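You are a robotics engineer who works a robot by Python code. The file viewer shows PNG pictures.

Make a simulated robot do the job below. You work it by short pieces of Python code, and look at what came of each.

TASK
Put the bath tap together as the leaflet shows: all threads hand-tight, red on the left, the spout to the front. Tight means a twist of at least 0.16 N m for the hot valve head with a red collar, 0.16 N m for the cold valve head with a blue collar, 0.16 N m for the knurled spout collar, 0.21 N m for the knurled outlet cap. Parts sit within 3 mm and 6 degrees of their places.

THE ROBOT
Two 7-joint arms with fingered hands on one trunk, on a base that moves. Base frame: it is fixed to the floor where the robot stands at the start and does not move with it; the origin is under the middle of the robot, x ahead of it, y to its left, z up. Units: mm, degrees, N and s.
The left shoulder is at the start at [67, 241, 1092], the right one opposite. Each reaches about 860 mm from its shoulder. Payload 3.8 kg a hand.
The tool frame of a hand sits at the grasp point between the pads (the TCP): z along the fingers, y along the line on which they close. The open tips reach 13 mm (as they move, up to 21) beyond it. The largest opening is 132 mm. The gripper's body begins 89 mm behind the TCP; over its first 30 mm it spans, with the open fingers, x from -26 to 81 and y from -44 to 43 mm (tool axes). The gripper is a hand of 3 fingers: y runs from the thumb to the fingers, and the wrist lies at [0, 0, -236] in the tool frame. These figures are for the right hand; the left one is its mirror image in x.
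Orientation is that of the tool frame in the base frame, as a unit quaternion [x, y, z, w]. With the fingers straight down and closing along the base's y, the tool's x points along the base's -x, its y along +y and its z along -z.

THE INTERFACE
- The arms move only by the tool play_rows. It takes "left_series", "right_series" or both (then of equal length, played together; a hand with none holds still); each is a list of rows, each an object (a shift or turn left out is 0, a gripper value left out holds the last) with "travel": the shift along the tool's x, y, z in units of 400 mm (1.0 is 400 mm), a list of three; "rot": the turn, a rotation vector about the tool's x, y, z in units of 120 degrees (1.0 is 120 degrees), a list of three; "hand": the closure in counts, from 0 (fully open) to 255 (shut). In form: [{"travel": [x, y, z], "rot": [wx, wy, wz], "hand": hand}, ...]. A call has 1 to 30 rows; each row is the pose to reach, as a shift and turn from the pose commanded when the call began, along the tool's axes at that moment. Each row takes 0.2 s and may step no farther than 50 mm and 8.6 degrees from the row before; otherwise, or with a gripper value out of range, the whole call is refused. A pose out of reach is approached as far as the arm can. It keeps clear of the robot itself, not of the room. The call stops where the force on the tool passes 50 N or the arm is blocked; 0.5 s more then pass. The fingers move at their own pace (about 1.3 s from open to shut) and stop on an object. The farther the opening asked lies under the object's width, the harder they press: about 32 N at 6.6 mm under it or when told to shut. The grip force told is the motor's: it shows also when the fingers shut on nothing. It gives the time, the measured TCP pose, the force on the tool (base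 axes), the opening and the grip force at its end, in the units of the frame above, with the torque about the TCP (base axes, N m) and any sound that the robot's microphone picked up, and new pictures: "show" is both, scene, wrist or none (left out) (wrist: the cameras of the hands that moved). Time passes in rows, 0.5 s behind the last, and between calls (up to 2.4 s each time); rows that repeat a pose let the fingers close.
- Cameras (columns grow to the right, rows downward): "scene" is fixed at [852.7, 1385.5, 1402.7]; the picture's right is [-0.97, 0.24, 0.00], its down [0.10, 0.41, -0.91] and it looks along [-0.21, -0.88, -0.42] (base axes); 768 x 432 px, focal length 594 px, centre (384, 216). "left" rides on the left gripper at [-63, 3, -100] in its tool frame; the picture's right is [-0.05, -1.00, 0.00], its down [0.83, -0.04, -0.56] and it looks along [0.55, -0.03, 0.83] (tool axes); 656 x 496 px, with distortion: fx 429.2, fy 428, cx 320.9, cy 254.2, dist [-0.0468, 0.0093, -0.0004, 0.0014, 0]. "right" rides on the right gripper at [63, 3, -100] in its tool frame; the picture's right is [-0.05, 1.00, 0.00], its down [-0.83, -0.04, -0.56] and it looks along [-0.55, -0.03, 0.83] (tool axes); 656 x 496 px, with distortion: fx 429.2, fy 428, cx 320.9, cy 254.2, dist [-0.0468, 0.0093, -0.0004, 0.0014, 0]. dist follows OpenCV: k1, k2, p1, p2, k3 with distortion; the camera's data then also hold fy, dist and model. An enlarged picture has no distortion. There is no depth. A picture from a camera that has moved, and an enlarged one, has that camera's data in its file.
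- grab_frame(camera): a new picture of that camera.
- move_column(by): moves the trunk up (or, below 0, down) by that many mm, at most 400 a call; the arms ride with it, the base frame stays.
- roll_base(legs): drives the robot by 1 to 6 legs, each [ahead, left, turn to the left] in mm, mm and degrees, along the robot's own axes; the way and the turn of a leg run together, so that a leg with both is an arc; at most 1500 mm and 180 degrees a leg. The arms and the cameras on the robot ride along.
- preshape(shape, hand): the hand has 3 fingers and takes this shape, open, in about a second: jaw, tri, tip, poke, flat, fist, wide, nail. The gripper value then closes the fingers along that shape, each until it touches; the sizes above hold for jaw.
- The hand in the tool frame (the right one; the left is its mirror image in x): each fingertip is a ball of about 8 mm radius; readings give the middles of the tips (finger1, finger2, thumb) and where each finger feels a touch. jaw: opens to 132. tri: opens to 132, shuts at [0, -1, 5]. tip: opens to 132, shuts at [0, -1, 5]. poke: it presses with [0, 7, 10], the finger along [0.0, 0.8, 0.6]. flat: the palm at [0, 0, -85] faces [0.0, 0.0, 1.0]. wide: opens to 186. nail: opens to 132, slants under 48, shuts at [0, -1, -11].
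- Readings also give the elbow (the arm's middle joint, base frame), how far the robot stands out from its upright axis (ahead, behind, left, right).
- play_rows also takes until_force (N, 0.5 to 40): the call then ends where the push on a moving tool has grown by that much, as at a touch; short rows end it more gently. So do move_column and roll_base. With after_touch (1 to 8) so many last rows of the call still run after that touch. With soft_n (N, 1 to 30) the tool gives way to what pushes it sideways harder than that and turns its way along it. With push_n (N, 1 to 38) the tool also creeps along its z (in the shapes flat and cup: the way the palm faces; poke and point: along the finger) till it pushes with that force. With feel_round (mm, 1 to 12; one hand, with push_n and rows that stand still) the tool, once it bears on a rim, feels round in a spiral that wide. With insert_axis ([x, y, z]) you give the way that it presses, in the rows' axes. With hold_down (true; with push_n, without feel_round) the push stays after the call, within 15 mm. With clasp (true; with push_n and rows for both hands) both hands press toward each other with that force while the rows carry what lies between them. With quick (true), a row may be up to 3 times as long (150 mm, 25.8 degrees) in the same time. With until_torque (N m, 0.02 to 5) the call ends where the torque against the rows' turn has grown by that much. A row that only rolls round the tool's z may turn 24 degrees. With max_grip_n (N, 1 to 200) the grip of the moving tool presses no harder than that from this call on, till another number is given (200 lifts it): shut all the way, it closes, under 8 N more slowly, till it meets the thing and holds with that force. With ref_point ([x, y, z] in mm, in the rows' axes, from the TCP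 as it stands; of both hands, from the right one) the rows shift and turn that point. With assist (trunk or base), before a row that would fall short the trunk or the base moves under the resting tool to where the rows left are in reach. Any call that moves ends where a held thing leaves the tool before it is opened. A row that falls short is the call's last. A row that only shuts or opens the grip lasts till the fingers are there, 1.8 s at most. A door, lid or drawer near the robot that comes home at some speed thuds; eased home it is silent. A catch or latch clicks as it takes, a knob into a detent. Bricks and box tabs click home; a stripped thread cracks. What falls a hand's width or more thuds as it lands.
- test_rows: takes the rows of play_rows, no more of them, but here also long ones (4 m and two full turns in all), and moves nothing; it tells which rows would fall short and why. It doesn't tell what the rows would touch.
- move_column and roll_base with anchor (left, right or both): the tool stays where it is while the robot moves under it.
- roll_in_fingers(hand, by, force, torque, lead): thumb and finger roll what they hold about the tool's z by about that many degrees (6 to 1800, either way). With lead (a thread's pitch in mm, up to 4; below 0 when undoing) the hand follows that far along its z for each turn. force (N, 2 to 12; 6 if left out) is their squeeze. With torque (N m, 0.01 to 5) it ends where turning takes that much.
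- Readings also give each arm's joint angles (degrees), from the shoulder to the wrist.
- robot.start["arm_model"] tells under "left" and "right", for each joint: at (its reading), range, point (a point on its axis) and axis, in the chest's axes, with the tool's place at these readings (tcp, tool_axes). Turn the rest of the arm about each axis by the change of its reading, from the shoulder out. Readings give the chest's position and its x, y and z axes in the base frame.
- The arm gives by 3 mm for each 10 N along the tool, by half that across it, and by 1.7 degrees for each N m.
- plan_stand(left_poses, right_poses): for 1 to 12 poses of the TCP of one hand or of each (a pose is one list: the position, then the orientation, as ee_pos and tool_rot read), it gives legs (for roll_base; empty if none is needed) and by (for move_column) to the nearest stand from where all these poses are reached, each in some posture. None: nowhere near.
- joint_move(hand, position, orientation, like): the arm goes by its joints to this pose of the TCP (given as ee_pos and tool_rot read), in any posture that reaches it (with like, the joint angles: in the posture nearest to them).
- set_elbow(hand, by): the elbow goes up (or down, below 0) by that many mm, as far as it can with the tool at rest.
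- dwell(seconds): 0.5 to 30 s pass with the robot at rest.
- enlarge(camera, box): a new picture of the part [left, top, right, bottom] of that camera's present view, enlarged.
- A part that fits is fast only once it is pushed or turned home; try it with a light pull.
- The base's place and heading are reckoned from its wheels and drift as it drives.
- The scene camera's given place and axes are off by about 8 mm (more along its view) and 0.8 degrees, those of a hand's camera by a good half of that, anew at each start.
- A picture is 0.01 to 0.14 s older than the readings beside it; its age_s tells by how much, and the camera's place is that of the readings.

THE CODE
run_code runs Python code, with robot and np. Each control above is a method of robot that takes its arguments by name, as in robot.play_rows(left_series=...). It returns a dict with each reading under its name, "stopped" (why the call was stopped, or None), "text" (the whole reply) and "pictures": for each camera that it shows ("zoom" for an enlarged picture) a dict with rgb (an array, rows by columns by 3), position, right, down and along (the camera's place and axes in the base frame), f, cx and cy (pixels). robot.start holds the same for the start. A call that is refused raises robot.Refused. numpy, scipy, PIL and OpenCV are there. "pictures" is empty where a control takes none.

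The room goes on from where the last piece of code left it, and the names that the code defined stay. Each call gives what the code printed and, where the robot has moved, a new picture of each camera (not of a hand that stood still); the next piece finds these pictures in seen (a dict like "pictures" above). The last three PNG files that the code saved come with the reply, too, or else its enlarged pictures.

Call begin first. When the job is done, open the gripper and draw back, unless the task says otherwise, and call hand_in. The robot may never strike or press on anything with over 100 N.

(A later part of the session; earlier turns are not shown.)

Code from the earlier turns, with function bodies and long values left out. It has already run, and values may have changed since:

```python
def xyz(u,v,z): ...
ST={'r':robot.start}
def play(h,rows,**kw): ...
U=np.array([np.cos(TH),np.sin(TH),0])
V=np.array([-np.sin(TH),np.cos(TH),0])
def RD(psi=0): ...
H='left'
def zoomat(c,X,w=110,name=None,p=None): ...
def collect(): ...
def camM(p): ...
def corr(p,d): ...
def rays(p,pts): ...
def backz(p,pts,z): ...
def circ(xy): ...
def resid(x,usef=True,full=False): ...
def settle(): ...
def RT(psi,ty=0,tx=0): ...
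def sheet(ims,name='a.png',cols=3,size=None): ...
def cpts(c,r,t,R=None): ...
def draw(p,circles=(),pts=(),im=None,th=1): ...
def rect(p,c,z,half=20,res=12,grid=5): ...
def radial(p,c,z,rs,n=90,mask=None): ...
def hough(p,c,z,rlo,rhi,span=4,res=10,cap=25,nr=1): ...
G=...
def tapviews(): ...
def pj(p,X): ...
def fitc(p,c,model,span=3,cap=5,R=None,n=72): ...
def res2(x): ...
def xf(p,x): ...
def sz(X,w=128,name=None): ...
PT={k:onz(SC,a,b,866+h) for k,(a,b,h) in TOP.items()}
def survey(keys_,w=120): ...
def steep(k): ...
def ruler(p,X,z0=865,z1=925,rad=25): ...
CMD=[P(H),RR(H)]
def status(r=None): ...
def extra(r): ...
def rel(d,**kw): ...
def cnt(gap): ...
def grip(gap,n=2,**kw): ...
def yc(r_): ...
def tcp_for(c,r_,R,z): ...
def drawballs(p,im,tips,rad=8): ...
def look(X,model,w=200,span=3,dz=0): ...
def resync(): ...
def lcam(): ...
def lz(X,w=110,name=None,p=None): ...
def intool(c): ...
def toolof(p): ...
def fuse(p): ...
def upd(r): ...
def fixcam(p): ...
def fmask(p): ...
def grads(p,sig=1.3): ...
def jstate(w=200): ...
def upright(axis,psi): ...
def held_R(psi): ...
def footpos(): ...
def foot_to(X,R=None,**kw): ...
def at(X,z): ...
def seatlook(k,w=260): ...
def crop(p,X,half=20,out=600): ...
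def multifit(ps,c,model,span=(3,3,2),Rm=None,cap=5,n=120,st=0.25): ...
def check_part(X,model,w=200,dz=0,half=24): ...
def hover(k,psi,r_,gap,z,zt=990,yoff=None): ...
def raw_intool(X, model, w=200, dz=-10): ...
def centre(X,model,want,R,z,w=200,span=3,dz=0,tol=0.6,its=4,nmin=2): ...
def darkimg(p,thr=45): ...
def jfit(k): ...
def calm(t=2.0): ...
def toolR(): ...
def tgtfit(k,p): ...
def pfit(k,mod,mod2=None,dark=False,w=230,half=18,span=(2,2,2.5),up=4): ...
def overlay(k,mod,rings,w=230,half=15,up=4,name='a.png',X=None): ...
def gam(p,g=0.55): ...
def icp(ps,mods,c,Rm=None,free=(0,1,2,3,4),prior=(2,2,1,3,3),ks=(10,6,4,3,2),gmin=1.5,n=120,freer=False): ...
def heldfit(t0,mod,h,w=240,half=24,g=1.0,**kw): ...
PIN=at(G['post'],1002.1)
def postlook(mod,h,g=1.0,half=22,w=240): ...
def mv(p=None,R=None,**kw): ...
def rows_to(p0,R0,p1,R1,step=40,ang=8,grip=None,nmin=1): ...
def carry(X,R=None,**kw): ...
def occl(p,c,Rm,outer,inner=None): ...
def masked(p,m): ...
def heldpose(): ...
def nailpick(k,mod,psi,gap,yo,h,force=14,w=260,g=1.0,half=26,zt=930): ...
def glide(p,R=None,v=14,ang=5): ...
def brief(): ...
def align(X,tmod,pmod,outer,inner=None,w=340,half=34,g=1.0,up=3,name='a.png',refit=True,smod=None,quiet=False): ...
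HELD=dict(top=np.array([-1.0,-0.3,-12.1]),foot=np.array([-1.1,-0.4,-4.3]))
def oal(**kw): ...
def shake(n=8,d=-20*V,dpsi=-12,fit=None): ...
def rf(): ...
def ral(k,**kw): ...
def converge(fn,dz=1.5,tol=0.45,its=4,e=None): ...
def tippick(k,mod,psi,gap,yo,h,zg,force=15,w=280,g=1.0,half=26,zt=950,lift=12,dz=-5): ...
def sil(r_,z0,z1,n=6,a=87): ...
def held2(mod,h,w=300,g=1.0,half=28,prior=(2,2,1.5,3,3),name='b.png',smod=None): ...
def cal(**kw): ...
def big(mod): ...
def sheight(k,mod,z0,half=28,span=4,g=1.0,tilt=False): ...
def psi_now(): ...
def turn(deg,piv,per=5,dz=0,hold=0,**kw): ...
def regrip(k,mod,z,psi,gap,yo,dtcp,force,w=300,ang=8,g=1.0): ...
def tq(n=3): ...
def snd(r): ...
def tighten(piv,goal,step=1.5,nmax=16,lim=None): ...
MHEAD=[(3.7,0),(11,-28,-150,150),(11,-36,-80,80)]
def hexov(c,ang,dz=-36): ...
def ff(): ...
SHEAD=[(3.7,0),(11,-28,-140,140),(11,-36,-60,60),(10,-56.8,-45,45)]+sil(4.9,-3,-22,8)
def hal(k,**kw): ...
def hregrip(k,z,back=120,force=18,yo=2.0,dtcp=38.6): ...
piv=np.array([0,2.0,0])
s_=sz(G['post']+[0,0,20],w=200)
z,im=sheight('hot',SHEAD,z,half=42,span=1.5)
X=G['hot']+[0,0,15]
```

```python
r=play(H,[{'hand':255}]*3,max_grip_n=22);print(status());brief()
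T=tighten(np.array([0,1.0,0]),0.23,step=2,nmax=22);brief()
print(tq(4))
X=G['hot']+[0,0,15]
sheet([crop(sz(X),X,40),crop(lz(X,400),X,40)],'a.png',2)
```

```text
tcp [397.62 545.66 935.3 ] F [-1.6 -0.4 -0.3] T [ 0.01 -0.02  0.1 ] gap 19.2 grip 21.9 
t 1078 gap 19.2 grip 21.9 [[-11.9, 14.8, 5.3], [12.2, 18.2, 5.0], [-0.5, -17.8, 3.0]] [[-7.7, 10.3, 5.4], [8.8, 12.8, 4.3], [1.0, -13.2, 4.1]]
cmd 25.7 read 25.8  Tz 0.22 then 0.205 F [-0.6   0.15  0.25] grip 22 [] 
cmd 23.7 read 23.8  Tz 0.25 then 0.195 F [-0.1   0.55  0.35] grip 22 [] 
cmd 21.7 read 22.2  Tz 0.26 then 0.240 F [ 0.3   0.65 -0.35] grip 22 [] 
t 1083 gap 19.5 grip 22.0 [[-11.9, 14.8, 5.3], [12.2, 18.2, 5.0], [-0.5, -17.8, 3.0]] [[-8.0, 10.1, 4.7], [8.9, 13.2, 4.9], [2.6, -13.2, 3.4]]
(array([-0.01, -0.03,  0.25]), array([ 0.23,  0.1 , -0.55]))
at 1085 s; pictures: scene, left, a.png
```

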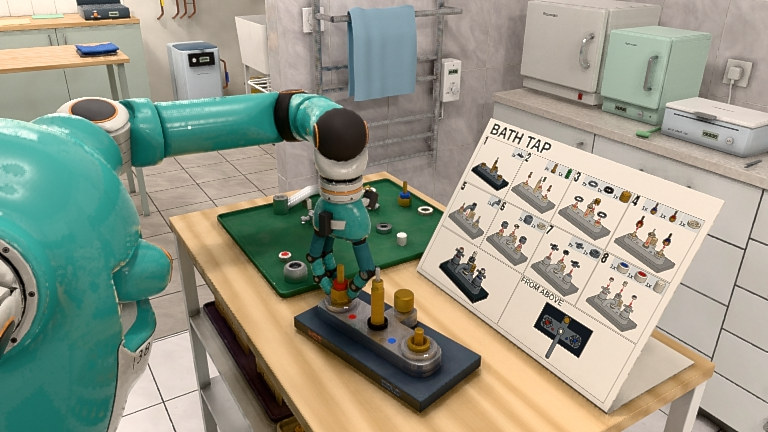

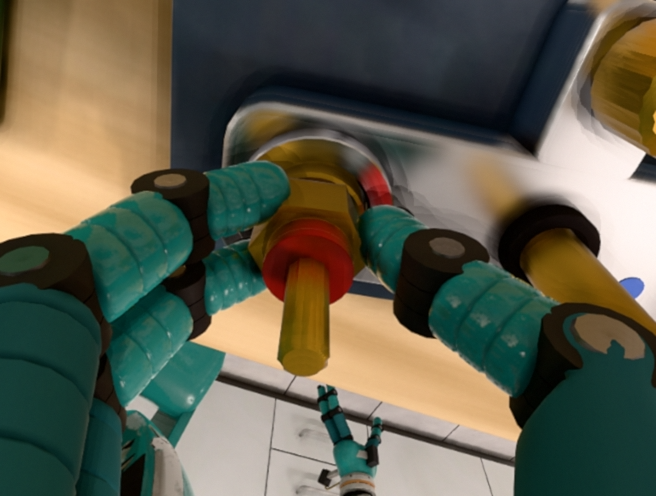

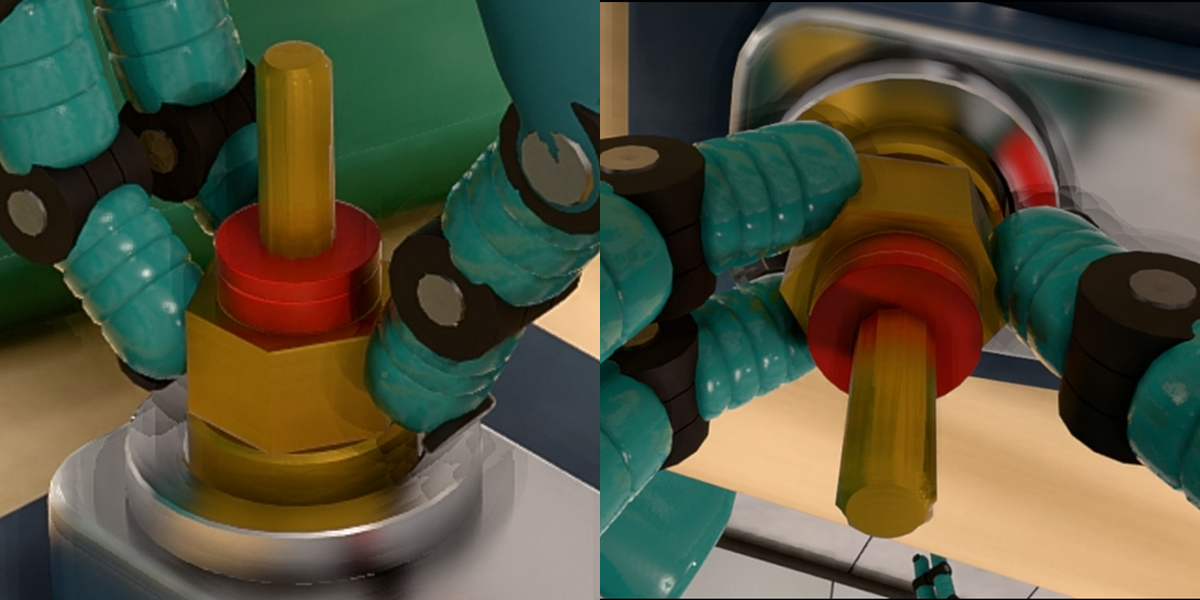

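```python
grip(39,3);print(status());calm(0.5)
z,im=sheight('hot',SHEAD,975.1,half=42,span=1);G['hothead']=at(G['hot'],z)
mv(at(G['hot'],960)-CMD[1].apply([0,0.5,0]),step=5,until_force=4);print(status())
glide(at(CMD[0],1000),v=14)
glide(xyz(380,450,1000),RD(20),v=25)
glide(xyz(250,330,985),RD(30),v=25)
r=robot.move_column(by=-50);upd(r);resync();print(status(),r['stopped'])
R=RD(35.5)
for zz in (945,884):
    print(robot.test_rows(left_series=rows_to(CMD[0],CMD[1],at(PT['blue'],zz),R,40,8,None,1))['text'][:300])
sheet([im],'a.png',1)
```

```text
tcp [397.52 546.01 935.2 ] F [ 0.1 -0.7 -0.2] T [ 0.01  0.03 -0.04] gap 38.2 grip 0.1 
 top z 975.11 off [ 0.04 -0.01] lean [0. 0.] rms 0.51 found 0.92
tcp [396.7  546.07 959.  ] F [-0.4  0.9 -0.1] T [0.   0.   0.02] gap 38.2 grip 0.1 
tcp [249.78 328.92 936.4 ] F [-0.1  0.  -0.3] T [0.02 0.   0.  ] gap 38.2 grip 0.0  None
every row is in reach
left fingertips at the last pose, as now bent (base frame): [[551.0, 209.0, 940.0], [565.0, 228.0, 940.0], [514.0, 251.0, 941.0]]
every row is in reach
left fingertips at the last pose, as now bent (base frame): [[551.0, 209.0, 879.0], [565.0, 228.0, 879.0], [514.0, 251.0, 880.0]]
at 1095 s; pictures: scene, right, left, a.png
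```

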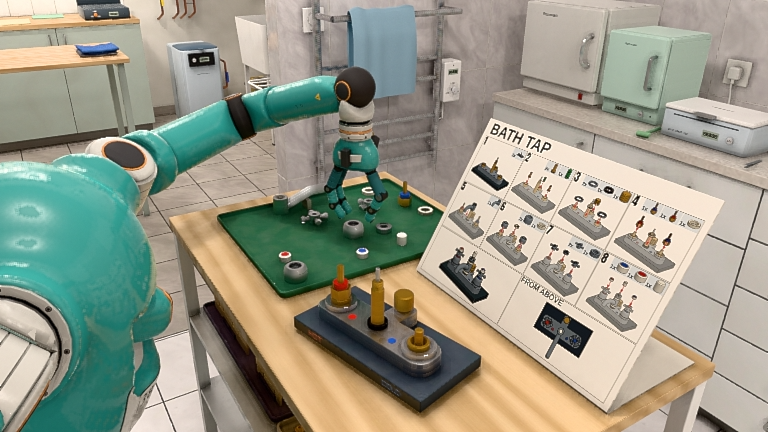

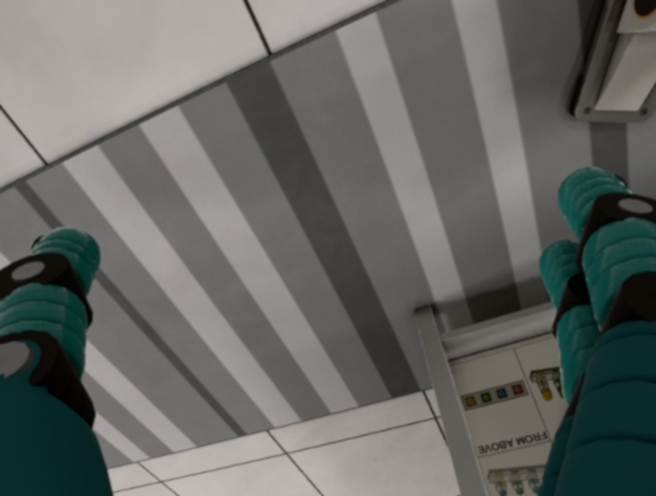

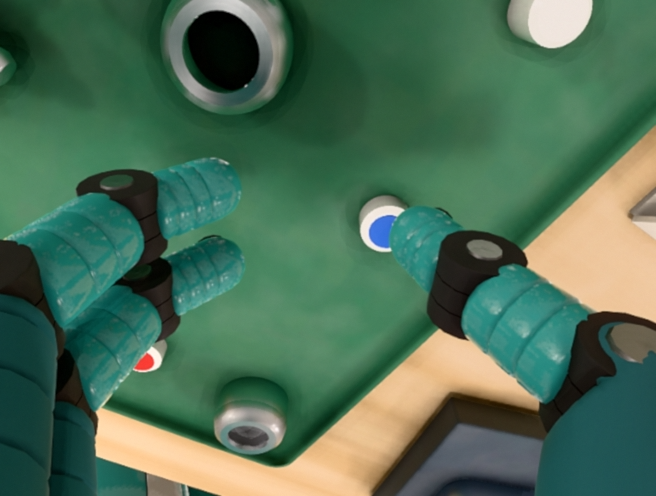

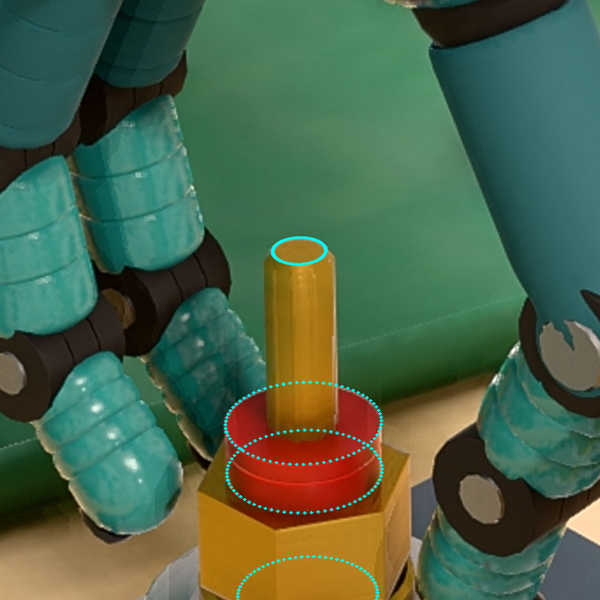

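```python
R=RD(-24.5)
glide(at(CMD[0],950),v=20)
glide(at(PT['blue'],948)-R.apply([0,1.5,0]),R,v=25,ang=7);calm(2)
c,p=centre(PT['blue'],MHEAD,(0,1.5),R,945,w=260,dz=-25,its=3,tol=0.8);PT['blue']=c
sheet([draw(crop(p,c-[0,0,28],45),[(c+[0,0,m[1]],m[0]) for m in MHEAD],hexov(c,-24.5)), crop(sz(c-[0,0,28]),c-[0,0,28],45)],'a.png')
```

```text
seen [ 62.21 217.35 923.53] score 0.70 in tool [-1.25 -0.1  23.4 ]
 seen [ 62.84 217.24 923.53] score 0.70 in tool [ 0.34  1.76 21.6 ]
at 1102 s; pictures: scene, left, a.png
```

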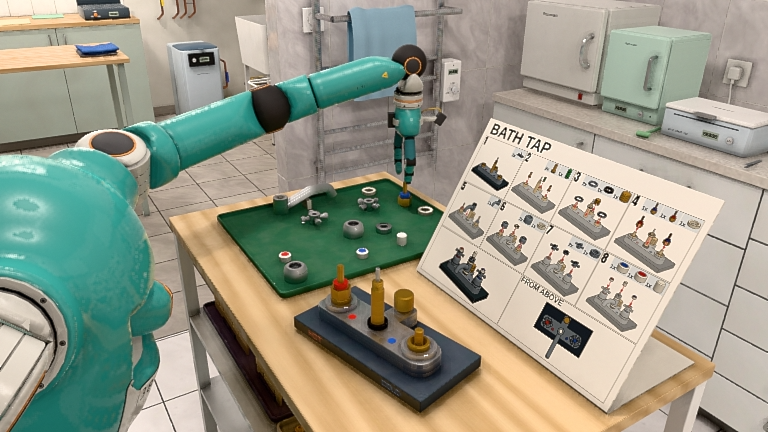

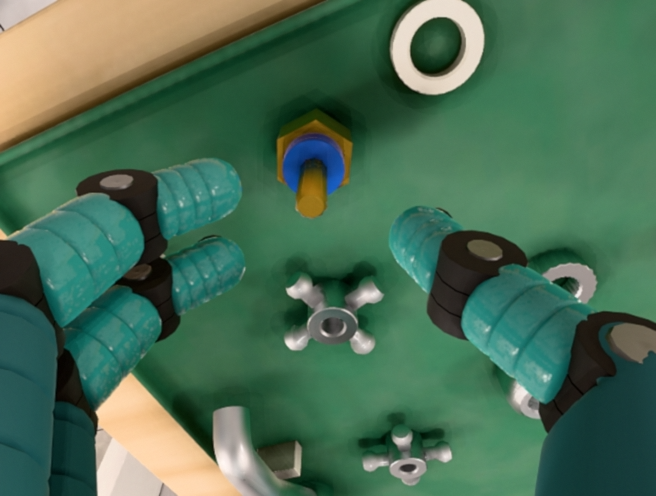

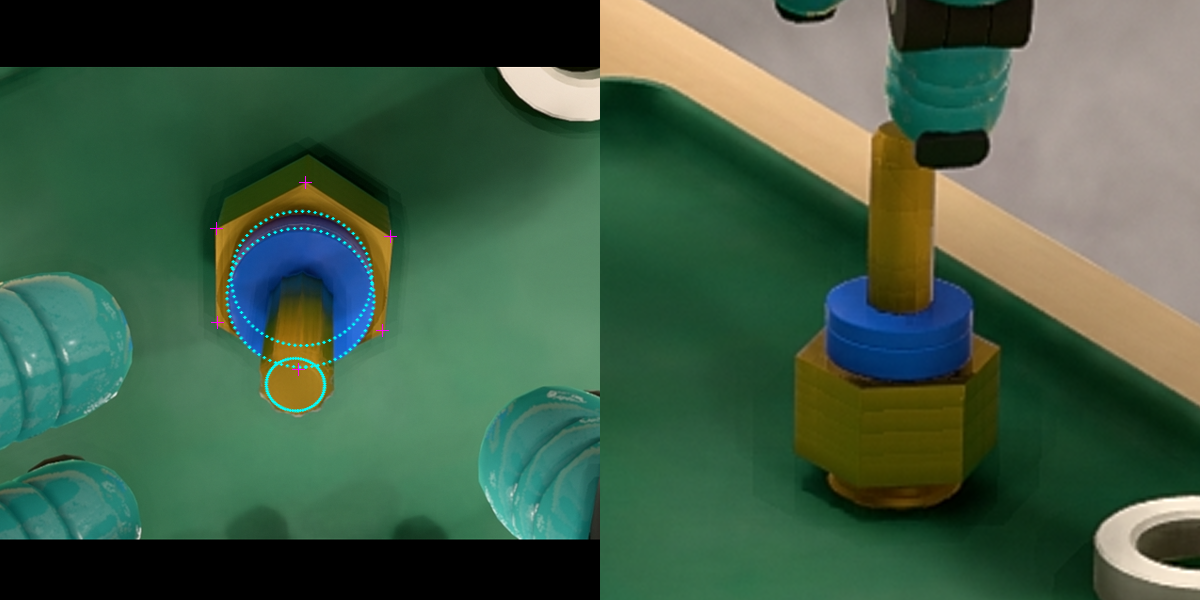

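```python
c=PT['blue'];c[2]=923.3
mv(at(c,925)-R.apply([0,1.5,0]),R,step=5)
r=mv(at(c,885.5)-R.apply([0,1.5,0]),R,step=4,until_force=3);print(status(),r['stopped']);assert not r['stopped'];calm(1.5)
c,p=centre(c,MHEAD,(0,1.5),R,885.5,w=380,dz=-25,its=3,tol=0.7,nmin=1);t0=intool(c)
r=play(H,[{'hand':255}]*3,max_grip_n=18);print(status());brief()
r=rel([0,0,12],step=3);print(status());brief()
top,foot,im,ov=heldfit(t0,MHEAD,58,w=380,half=45,prior=(2,2,0.4,3,3))
HELD.update(top=top,foot=foot)
shake(4,d=20*U,dpsi=12,fit=ff)
top,foot,im,ov=ff();HELD.update(top=top,foot=foot)
sheet([im],'a.png',1)
```

```text
tcp [ 64.36 219.1  886.2 ] F [-0.4  0.7  0.7] T [-0.01  0.    0.01] gap 38.2 grip 0.0  None
 seen [ 62.21 217.27 923.3 ] score 0.69 in tool [ -0.46   1.76 -36.45]
 seen [ 62.56 217.19 923.3 ] score 0.70 in tool [  0.42   1.91 -37.75]
tcp [ 63.03 218.59 885.5 ] F [0.7 0.8 0.3] T [-0.01  0.01  0.  ] gap 23.3 grip 18.2 
t 1110 gap 23.3 grip 18.2 [[-11.6, 17.9, 4.3], [12.4, 18.7, 4.9], [0.0, -18.7, 2.6]] [[-6.5, 14.9, 5.0], [8.4, 15.2, 4.8], [0.1, -11.7, 3.1]]
tcp [ 64.27 218.5  896.9 ] F [ 0.1 -0.9 -1.1] T [0.   0.   0.02] gap 23.3 grip 18.1 
t 1112 gap 23.3 grip 18.1 [[-11.6, 17.9, 4.3], [12.4, 18.7, 4.9], [0.0, -18.7, 2.6]] [[-7.4, 14.6, 4.0], [8.6, 14.8, 5.0], [-0.2, -11.8, 3.6]]
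held top [  0.8    2.68 -38.95] foot [ 0.32  1.08 19.02] lean 1.6 rms 0.52 found 0.97
t 1113 gap 23.3 grip 17.7 [[-11.6, 17.9, 4.3], [12.4, 18.7, 4.9], [0.0, -18.7, 2.6]] [[-6.6, 14.6, 3.4], [9.0, 14.7, 5.3], [0.0, -11.9, 3.0]]
t 1114 gap 23.3 grip 18.0 [[-11.6, 17.9, 4.3], [12.4, 18.7, 4.9], [0.0, -18.7, 2.6]] [[-7.6, 14.9, 4.1], [9.8, 15.4, 5.4], [-0.5, -12.3, 3.1]]
held top [  0.58   2.64 -39.01] foot [ 0.33  1.07 18.97] lean 1.6 rms 0.53 found 0.97
t 1115 gap 23.3 grip 17.9 [[-11.6, 17.9, 4.3], [12.4, 18.7, 4.9], [0.0, -18.7, 2.6]] [[-7.4, 14.9, 4.1], [9.2, 15.3, 4.8], [0.0, -12.8, 3.1]]
t 1117 gap 23.3 grip 18.0 [[-11.6, 17.9, 4.3], [12.4, 18.7, 4.9], [0.0, -18.7, 2.6]] [[-6.9, 15.5, 4.2], [8.6, 15.3, 5.0], [-0.4, -12.6, 3.2]]
held top [  0.66   2.65 -38.94] foot [ 0.33  1.1  19.04] lean 1.6 rms 0.56 found 0.97
held top [  0.65   2.66 -38.96] foot [ 0.3   1.07 19.02] lean 1.6 rms 0.55 found 0.96
at 1117 s; pictures: scene, left, a.png
```

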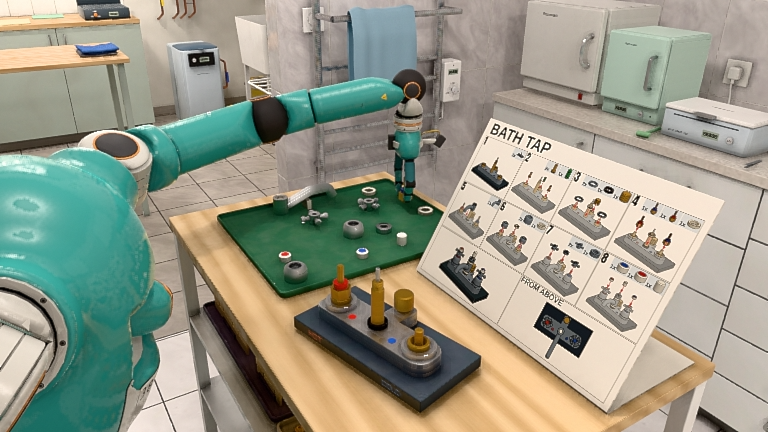

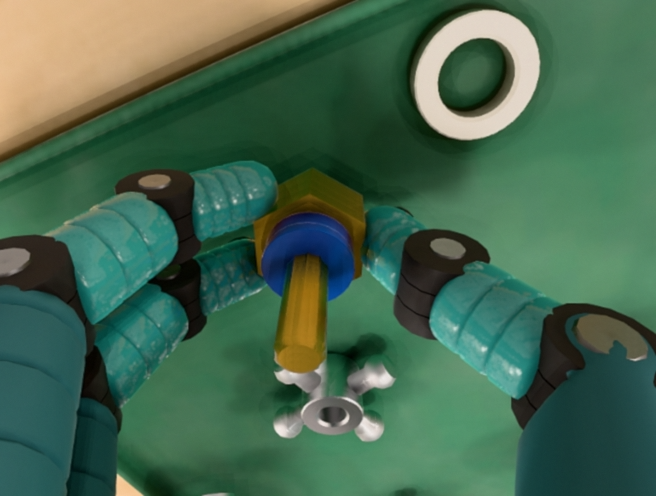

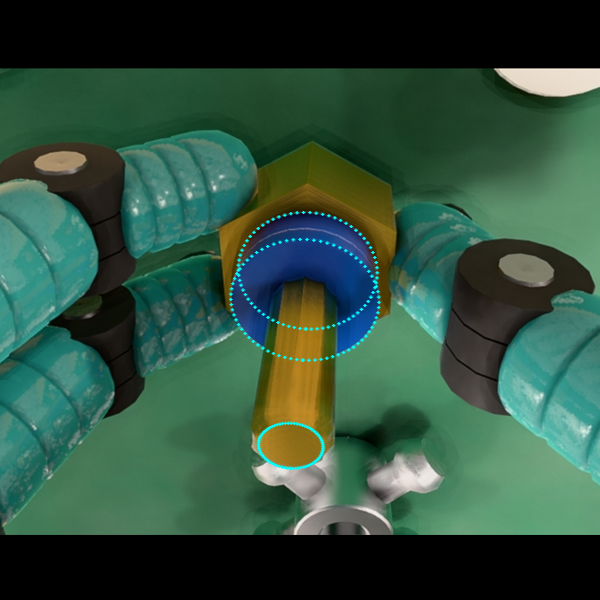

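```python
FR=0.972*U+0.235*V;SD=-0.235*U+0.972*V
carry(at(footpos(),905),v=10)
carry(xyz(130,290,905),RD(0),v=14);brief()
carry(xyz(330,420,905),RD(13.6),v=14);brief()
r=robot.move_column(by=50);upd(r);print(r['stopped']);resync();calm(1);print(status());brief()
carry(at(G['hot']+55*FR-90*SD,952),RD(13.6),v=14);brief()
carry(at(G['hot']+55*FR,952),v=14);brief()
carry(at(G['cold']+55*FR,952),v=14);brief()
top,foot,im,ov=ff();HELD.update(top=top,foot=foot)
print([l for l in ST['r']['text'].split('\n') if 'left_joint' in l or 'chest p' in l])
```

```text
t 1121 gap 23.3 grip 18.0 [[-11.6, 17.9, 4.3], [12.4, 18.7, 4.9], [0.0, -18.7, 2.6]] [[-6.6, 14.9, 3.6], [8.6, 13.9, 5.8], [0.2, -11.7, 3.4]]
t 1127 gap 23.3 grip 17.9 [[-11.6, 17.9, 4.3], [12.4, 18.7, 4.9], [0.0, -18.7, 2.6]] [[-6.5, 14.8, 3.5], [9.0, 14.3, 4.3], [-0.1, -12.5, 3.6]]
None
tcp [327.45 421.12 974.8 ] F [ 1.   0.6 -1.2] T [-0.02  0.02  0.01] gap 22.2 grip 18.0 
t 1129 gap 22.2 grip 18.0 [[-11.8, 16.4, 5.0], [12.4, 18.7, 4.9], [1.3, -19.1, 4.0]] [[-6.7, 14.2, 5.3], [8.4, 14.2, 4.9], [-0.2, -13.3, 4.1]]
t 1133 gap 22.2 grip 18.3 [[-11.8, 16.4, 5.0], [12.4, 18.7, 4.9], [1.3, -19.1, 4.0]] [[-7.1, 14.0, 5.4], [8.4, 14.3, 4.9], [-0.3, -13.0, 3.6]]
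t 1135 gap 22.2 grip 18.1 [[-11.8, 16.4, 5.0], [12.5, 17.8, 4.2], [1.3, -19.1, 4.0]] [[-6.6, 14.0, 4.5], [8.2, 13.5, 4.4], [0.1, -12.9, 3.9]]
t 1139 gap 22.3 grip 17.9 [[-11.8, 16.4, 5.0], [12.5, 17.8, 4.2], [1.3, -19.1, 4.0]] [[-6.8, 14.6, 3.9], [9.1, 13.4, 4.2], [0.3, -13.2, 3.8]]
held top [ -1.19   1.1  -39.06] foot [ 1.02  0.67 18.9 ] lean 2.2 rms 0.52 found 0.93
['left_joint angles: [115.6, 19.7, -67.3, 76.0, -87.2, 97.5, 25.4]', 'chest position: [1147.7, 688.0, 1124.0]']
at 1139 s; pictures: scene, right, left, 2215_zoom.png
```

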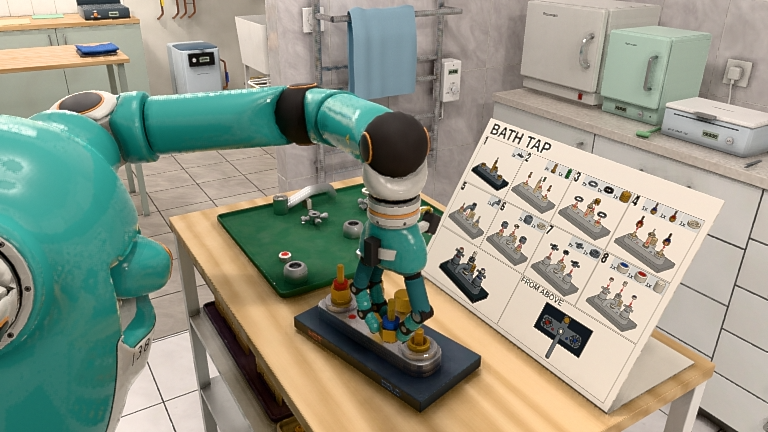

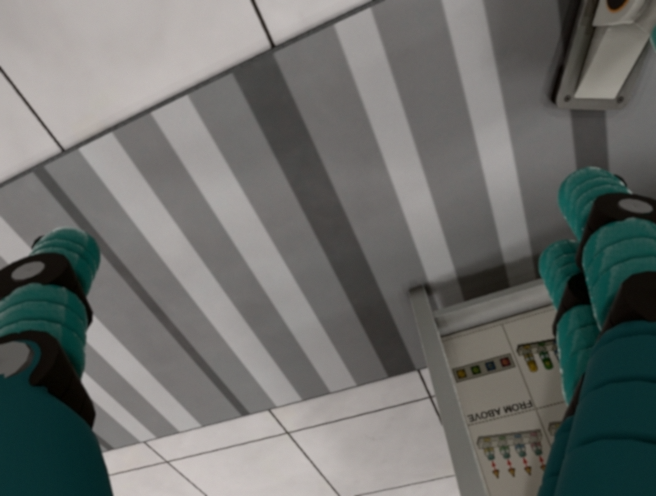

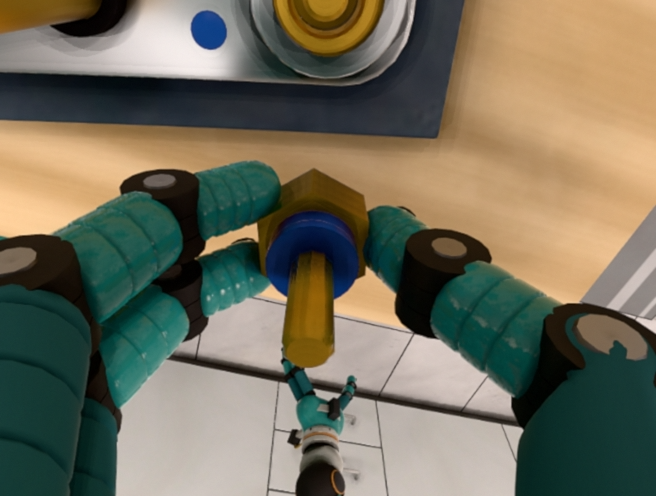

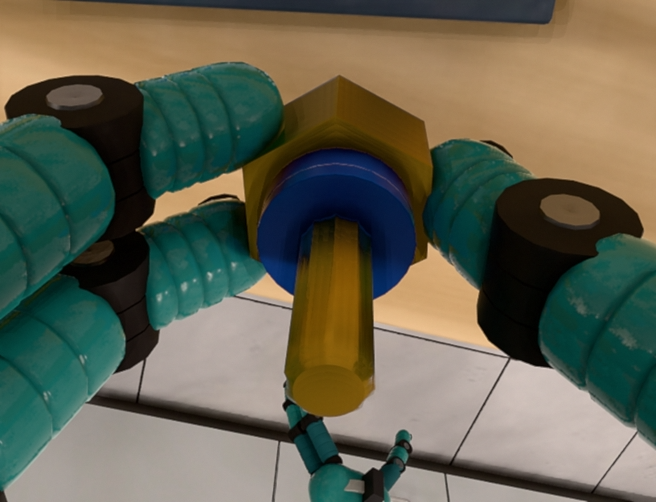

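```python
carry(footpos(),held_R(-80),v=14,ang=5);calm(1)
t,f=held2(MHEAD,58,w=380,half=40,smod=SHEAD,prior=(2,2,1.5,2,2));HELD.update(top=t,foot=f)
carry(at(G['cold'],950),held_R(-80),v=10);calm(2);brief()
t,f=held2(MHEAD,58,w=380,half=40,smod=SHEAD,prior=(2,2,1.5,2,2));HELD.update(top=t,foot=f)
foot_to(at(G['cold'],947),held_R(-80));settle()
e=converge(lambda:hal('cold'),dz=20.5,tol=0.4,its=4)
t,f=held2(MHEAD,58,w=380,half=40,smod=SHEAD,prior=(2,2,1.5,2,2));print(status())
print([l for l in ST['r']['text'].split('\n') if 'left_joint' in l or 'chest p' in l])
```

```text
held2 top [ -1.04   1.26 -39.71] foot [ 0.59  0.83 18.27] world lean [ 0.06 -0.74] rms 0.66 found 0.78
t 1151 gap 22.4 grip 18.4 [[-11.2, 17.2, 4.7], [12.3, 18.6, 4.3], [-1.1, -18.1, 3.6]] [[-6.6, 13.8, 3.9], [8.9, 13.4, 3.7], [-0.4, -12.8, 4.2]]
held2 top [ -0.69   1.27 -39.41] foot [ 0.6   0.84 18.57] world lean [-0.02 -0.32] rms 0.73 found 0.76
 in hand: shift [ 0.6  -0.03  0.67] rms 0.38 found 0.86
 hand offset by the target [-0.46 -0.72  0.  ] rms 0.48 found 0.54
 foot-target: model [ 0.71  0.19 24.33] left [ 0.21 -0.53 23.65] both [ 0.13 -0.25 24.07] rms 0.70 found 0.59
 in hand: shift [ 0.27 -0.01  0.27] rms 0.46 found 0.97
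 hand offset by the target [ 0.1  -1.39  0.  ] rms 0.50 found 0.52
 foot-target: model [ 0.83  0.29 20.97] left [ 0.92 -1.07 20.7 ] both [ 0.88 -0.94 20.91] rms 0.60 found 0.63
 in hand: shift [ 0.03 -0.    0.04] rms 0.48 found 0.97
 hand offset by the target [-0.14 -0.62  0.  ] rms 0.45 found 0.48
 foot-target: model [ 0.2   1.14 20.5 ] left [ 0.03  0.55 20.46] both [ 0.    0.61 20.57] rms 0.59 found 0.64
 in hand: shift [ 0.29 -0.    0.29] rms 0.45 found 0.97
 hand offset by the target [ 0.16 -0.29  0.  ] rms 0.49 found 0.48
 foot-target: model [ 0.32  0.6  20.82] left [ 0.44  0.36 20.52] both [ 0.39  0.52 20.76] rms 0.67 found 0.64
 in hand: shift [ 0.25 -0.01  0.25] rms 0.46 found 0.97
 hand offset by the target [-0.25 -0.6   0.  ] rms 0.47 found 0.51
 foot-target: model [-0.05  0.17 20.59] left [-0.33 -0.4  20.33] both [-0.37 -0.27 20.53] rms 0.61 found 0.66
held2 top [ -1.37   1.3  -40.09] foot [ 0.67  0.67 17.87] world lean [0.01 0.75] rms 0.72 found 0.76
tcp [363.1  698.83 962.6 ] F [-0.7 -0.1 -0.4] T [0.02 0.   0.04] gap 22.4 grip 17.9 
['left_joint angles: [113.4, 22.8, -67.6, 72.6, -89.6, 96.2, -76.1]', 'chest position: [1147.7, 688.0, 1124.0]']
at 1156 s; pictures: scene, left, a.png, b.png
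```

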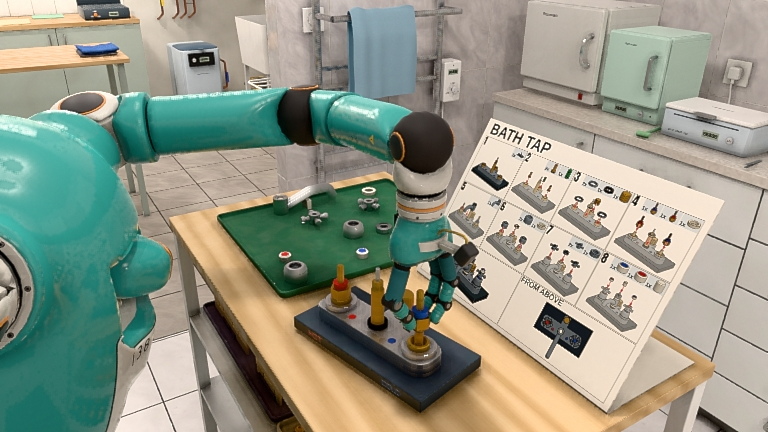

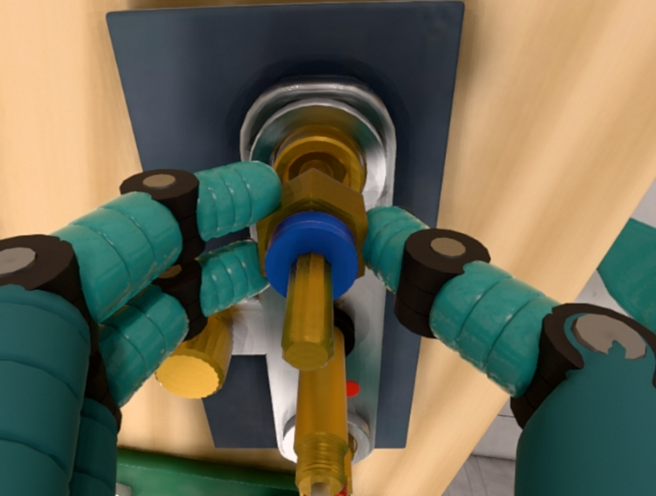

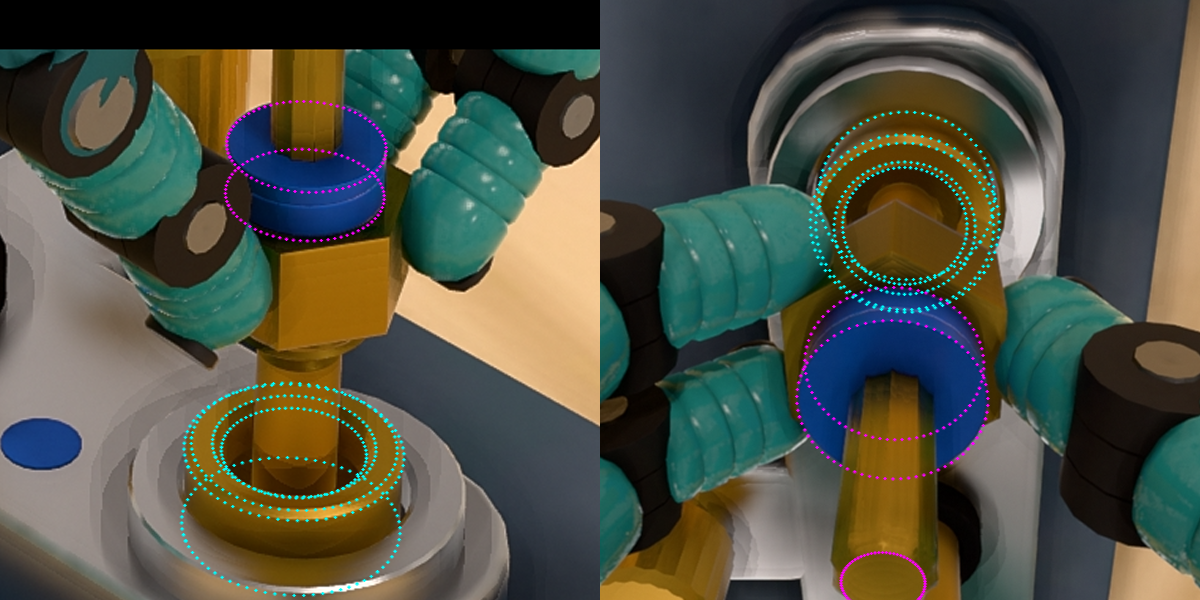

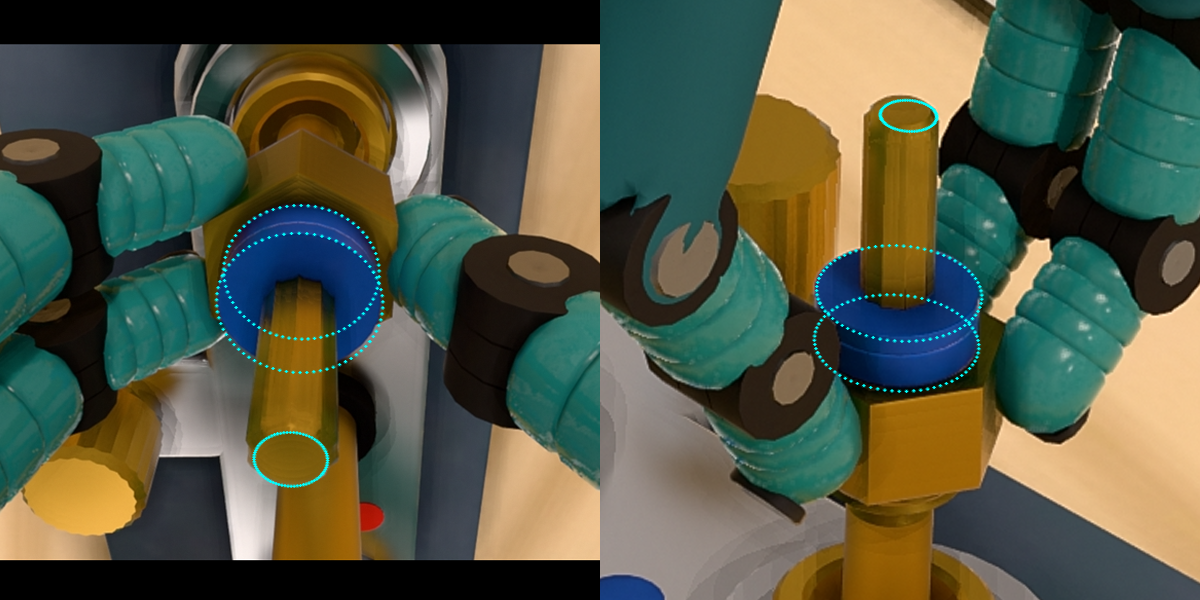

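```python
r=rel([0,0,-(e[2]-3)],step=1.2,until_force=2.5);print(status(),r['stopped']);assert not r['stopped'];settle()
e=converge(lambda:hal('cold',quiet=True),dz=2.4,tol=0.55,its=3)
r=rel([0,0,-8],step=0.8,until_force=3);print(status());settle()
e=hal('cold');t,f=held2(MHEAD,58,w=380,half=40,smod=SHEAD,prior=(2,2,1.5,2,2));print(status())
```

```text
tcp [362.06 697.27 944.7 ] F [ 1.  -0.3 -1. ] T [0.01 0.   0.01] gap 22.3 grip 17.8  None
 foot-target: model [-0.3   0.07  2.94] left [-2.43 -0.91  1.64] both [-2.7   0.03  3.75] rms 0.74 found 0.74
 foot-target: model [ 2.03 -0.05  1.44] left [-0.44 -0.81  0.18] both [-0.67  0.09  2.2 ] rms 0.67 found 0.77
 foot-target: model [ 2.13 -0.14  1.5 ] left [-0.37 -0.34  0.39] both [-0.66  0.34  1.89] rms 0.64 found 0.79
 foot-target: model [ 2.25 -0.32  1.84] left [0.01 0.31 0.95] both [-0.1   0.6   1.54] rms 0.62 found 0.86
tcp [363.33 697.91 941.1 ] F [-2.3  2.9 -1.8] T [-0.01  0.07  0.01] gap 21.5 grip 17.7 STOP: stopped in row 5 (left hand): the force on the tool changed by as much as was asked; the commanded pose now lies on the row's line, as far along as the tool got
 in hand: shift [-0.26  1.37  0.9 ] rms 0.47 found 0.97
 hand offset by the target [-0.15 -0.05  0.  ] rms 0.61 found 0.24
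 foot-target: model [ 1.11 -0.1   0.31] left [-0.18 -0.22 -0.57] both [-0.18 -0.22 -0.46] rms 0.61 found 0.90
held2 top [ -0.88   2.35 -38.93] foot [ 0.07  2.24 19.06] world lean [ 0.48 -0.07] rms 0.57 found 0.84
tcp [363.55 697.94 941.1 ] F [-4.7  0.8 -1.8] T [-0.01  0.03 -0.03] gap 21.5 grip 18.2
at 1166 s; pictures: scene, left, a.png, b.png
```

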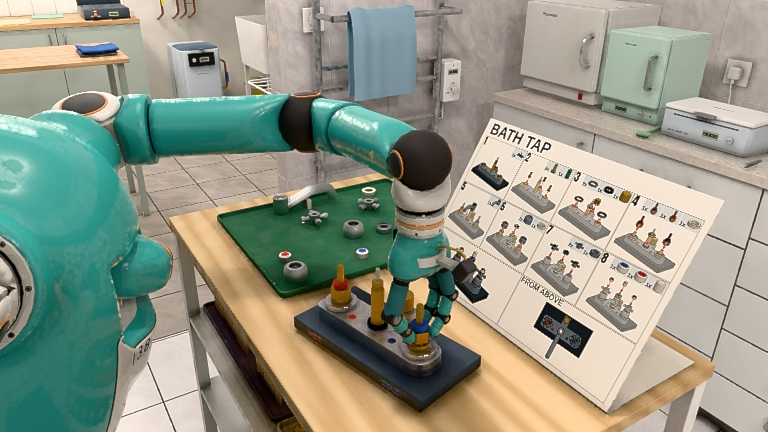

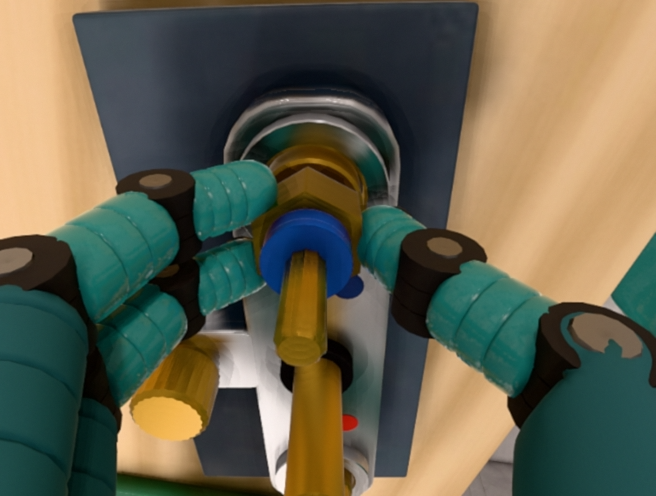

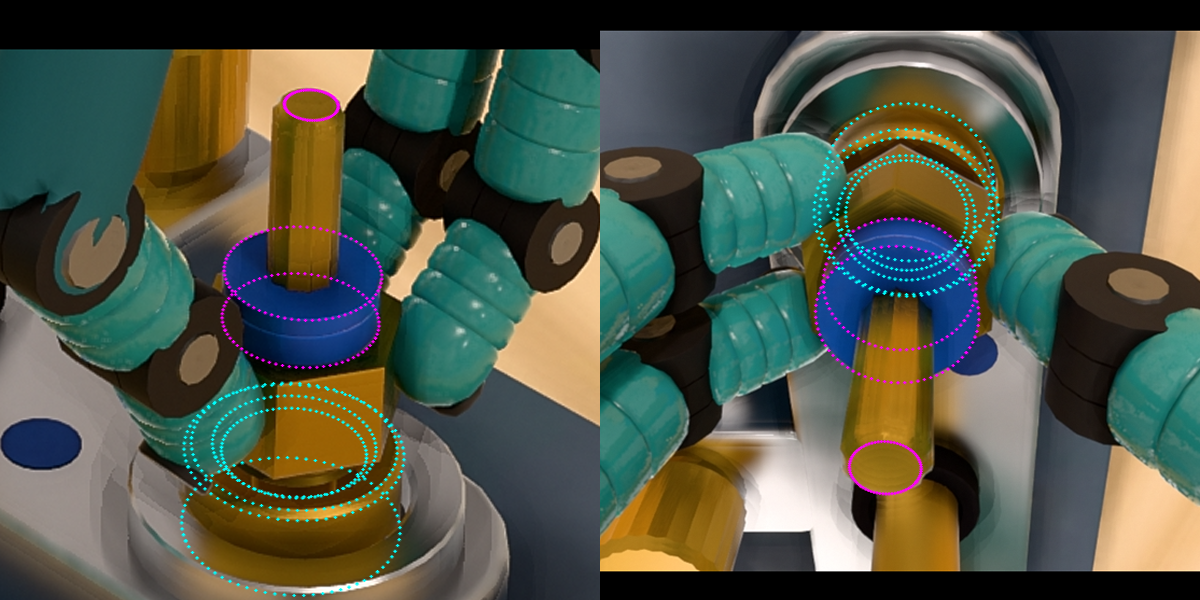

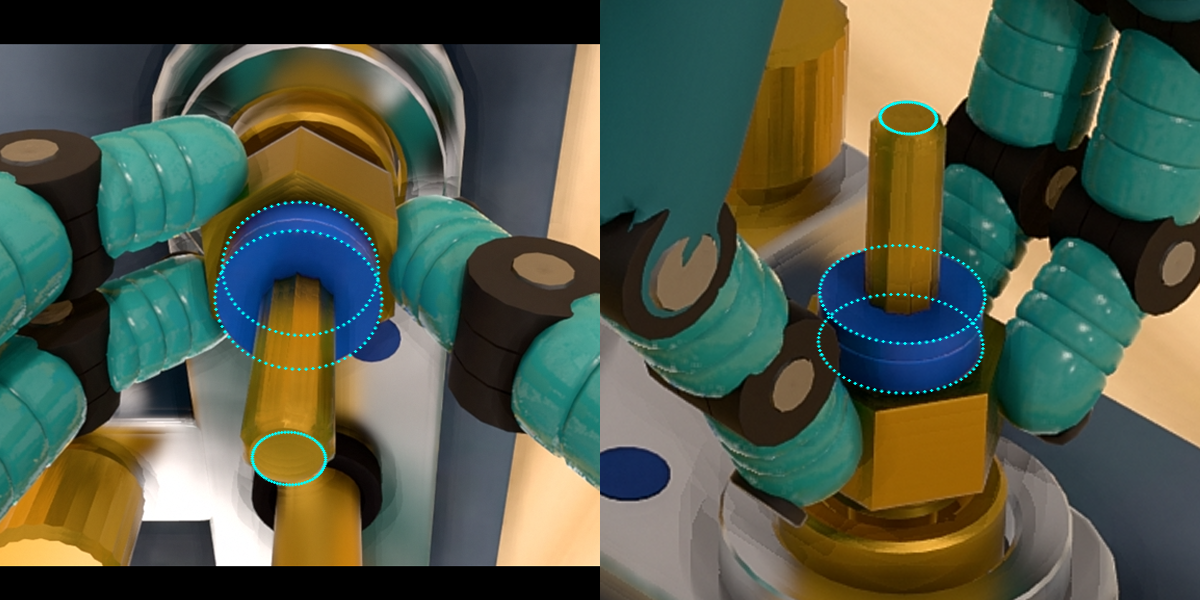

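```python
def zfit(k,z0,mod=None,span=1.5,half=42):
    mod=mod or SHEAD;X=at(G[k],z0);s_=sz(X-[0,0,20])
    c,sc=multifit([s_],X,[mod],span=(0,0,span),st=0.1)
    c,Rm,rms,fr=icp([s_],[mod],c,None,free=(2,),prior=(0.3,0.3,2,1,1),ks=(3,2,2))
    print(' top z %.2f rms %.2f found %.2f'%(c[2],rms,fr));return c[2],draw(crop(s_,c-[0,0,20],half),[(c+[0,0,m[1]],m[0]) for m in big(mod)])
mv(CMD[0]-0.9*U,contact=True);print(tq(2))
z0,im0=zfit('cold',980.3)
r=mv(nmin=3,hold=0,push_n=3);print(status())
r=turn(60,np.array([0,1.5,0]),push_n=3,until_torque=0.15);settle();brief()
z,im1=zfit('cold',z0)
print([l for l in ST['r']['text'].split('\n') if 'left_joint' in l])
sheet([im0,im1],'a.png',2)
```

```text
(array([ 0.  ,  0.04, -0.03]), array([-3.55,  1.55, -2.2 ]))
 top z 980.52 rms 0.51 found 0.84
tcp [363.33 697.91 940.6 ] F [-2.9  1.   4. ] T [0.   0.03 0.  ] gap 21.9 grip 18.8 
turned 59.6 to psi -139.9 tcp [365.14 696.05 940.4 ] F [-3.3  0.8  2.1] T [0.02 0.03 0.03] gap 21.9 grip 18.1  []
t 1171 gap 21.9 grip 18.5 [[-12.0, 17.4, 4.0], [11.7, 19.4, 4.9], [-0.4, -17.5, 3.4]] [[-6.9, 14.2, 4.4], [10.4, 14.8, 5.2], [0.8, -11.2, 3.9]]
 top z 980.24 rms 0.52 found 0.95
['left_joint angles: [111.5, 22.6, -68.6, 72.6, -89.6, 94.7, -136.0]']
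at 1171 s; pictures: scene, left, a.png
```

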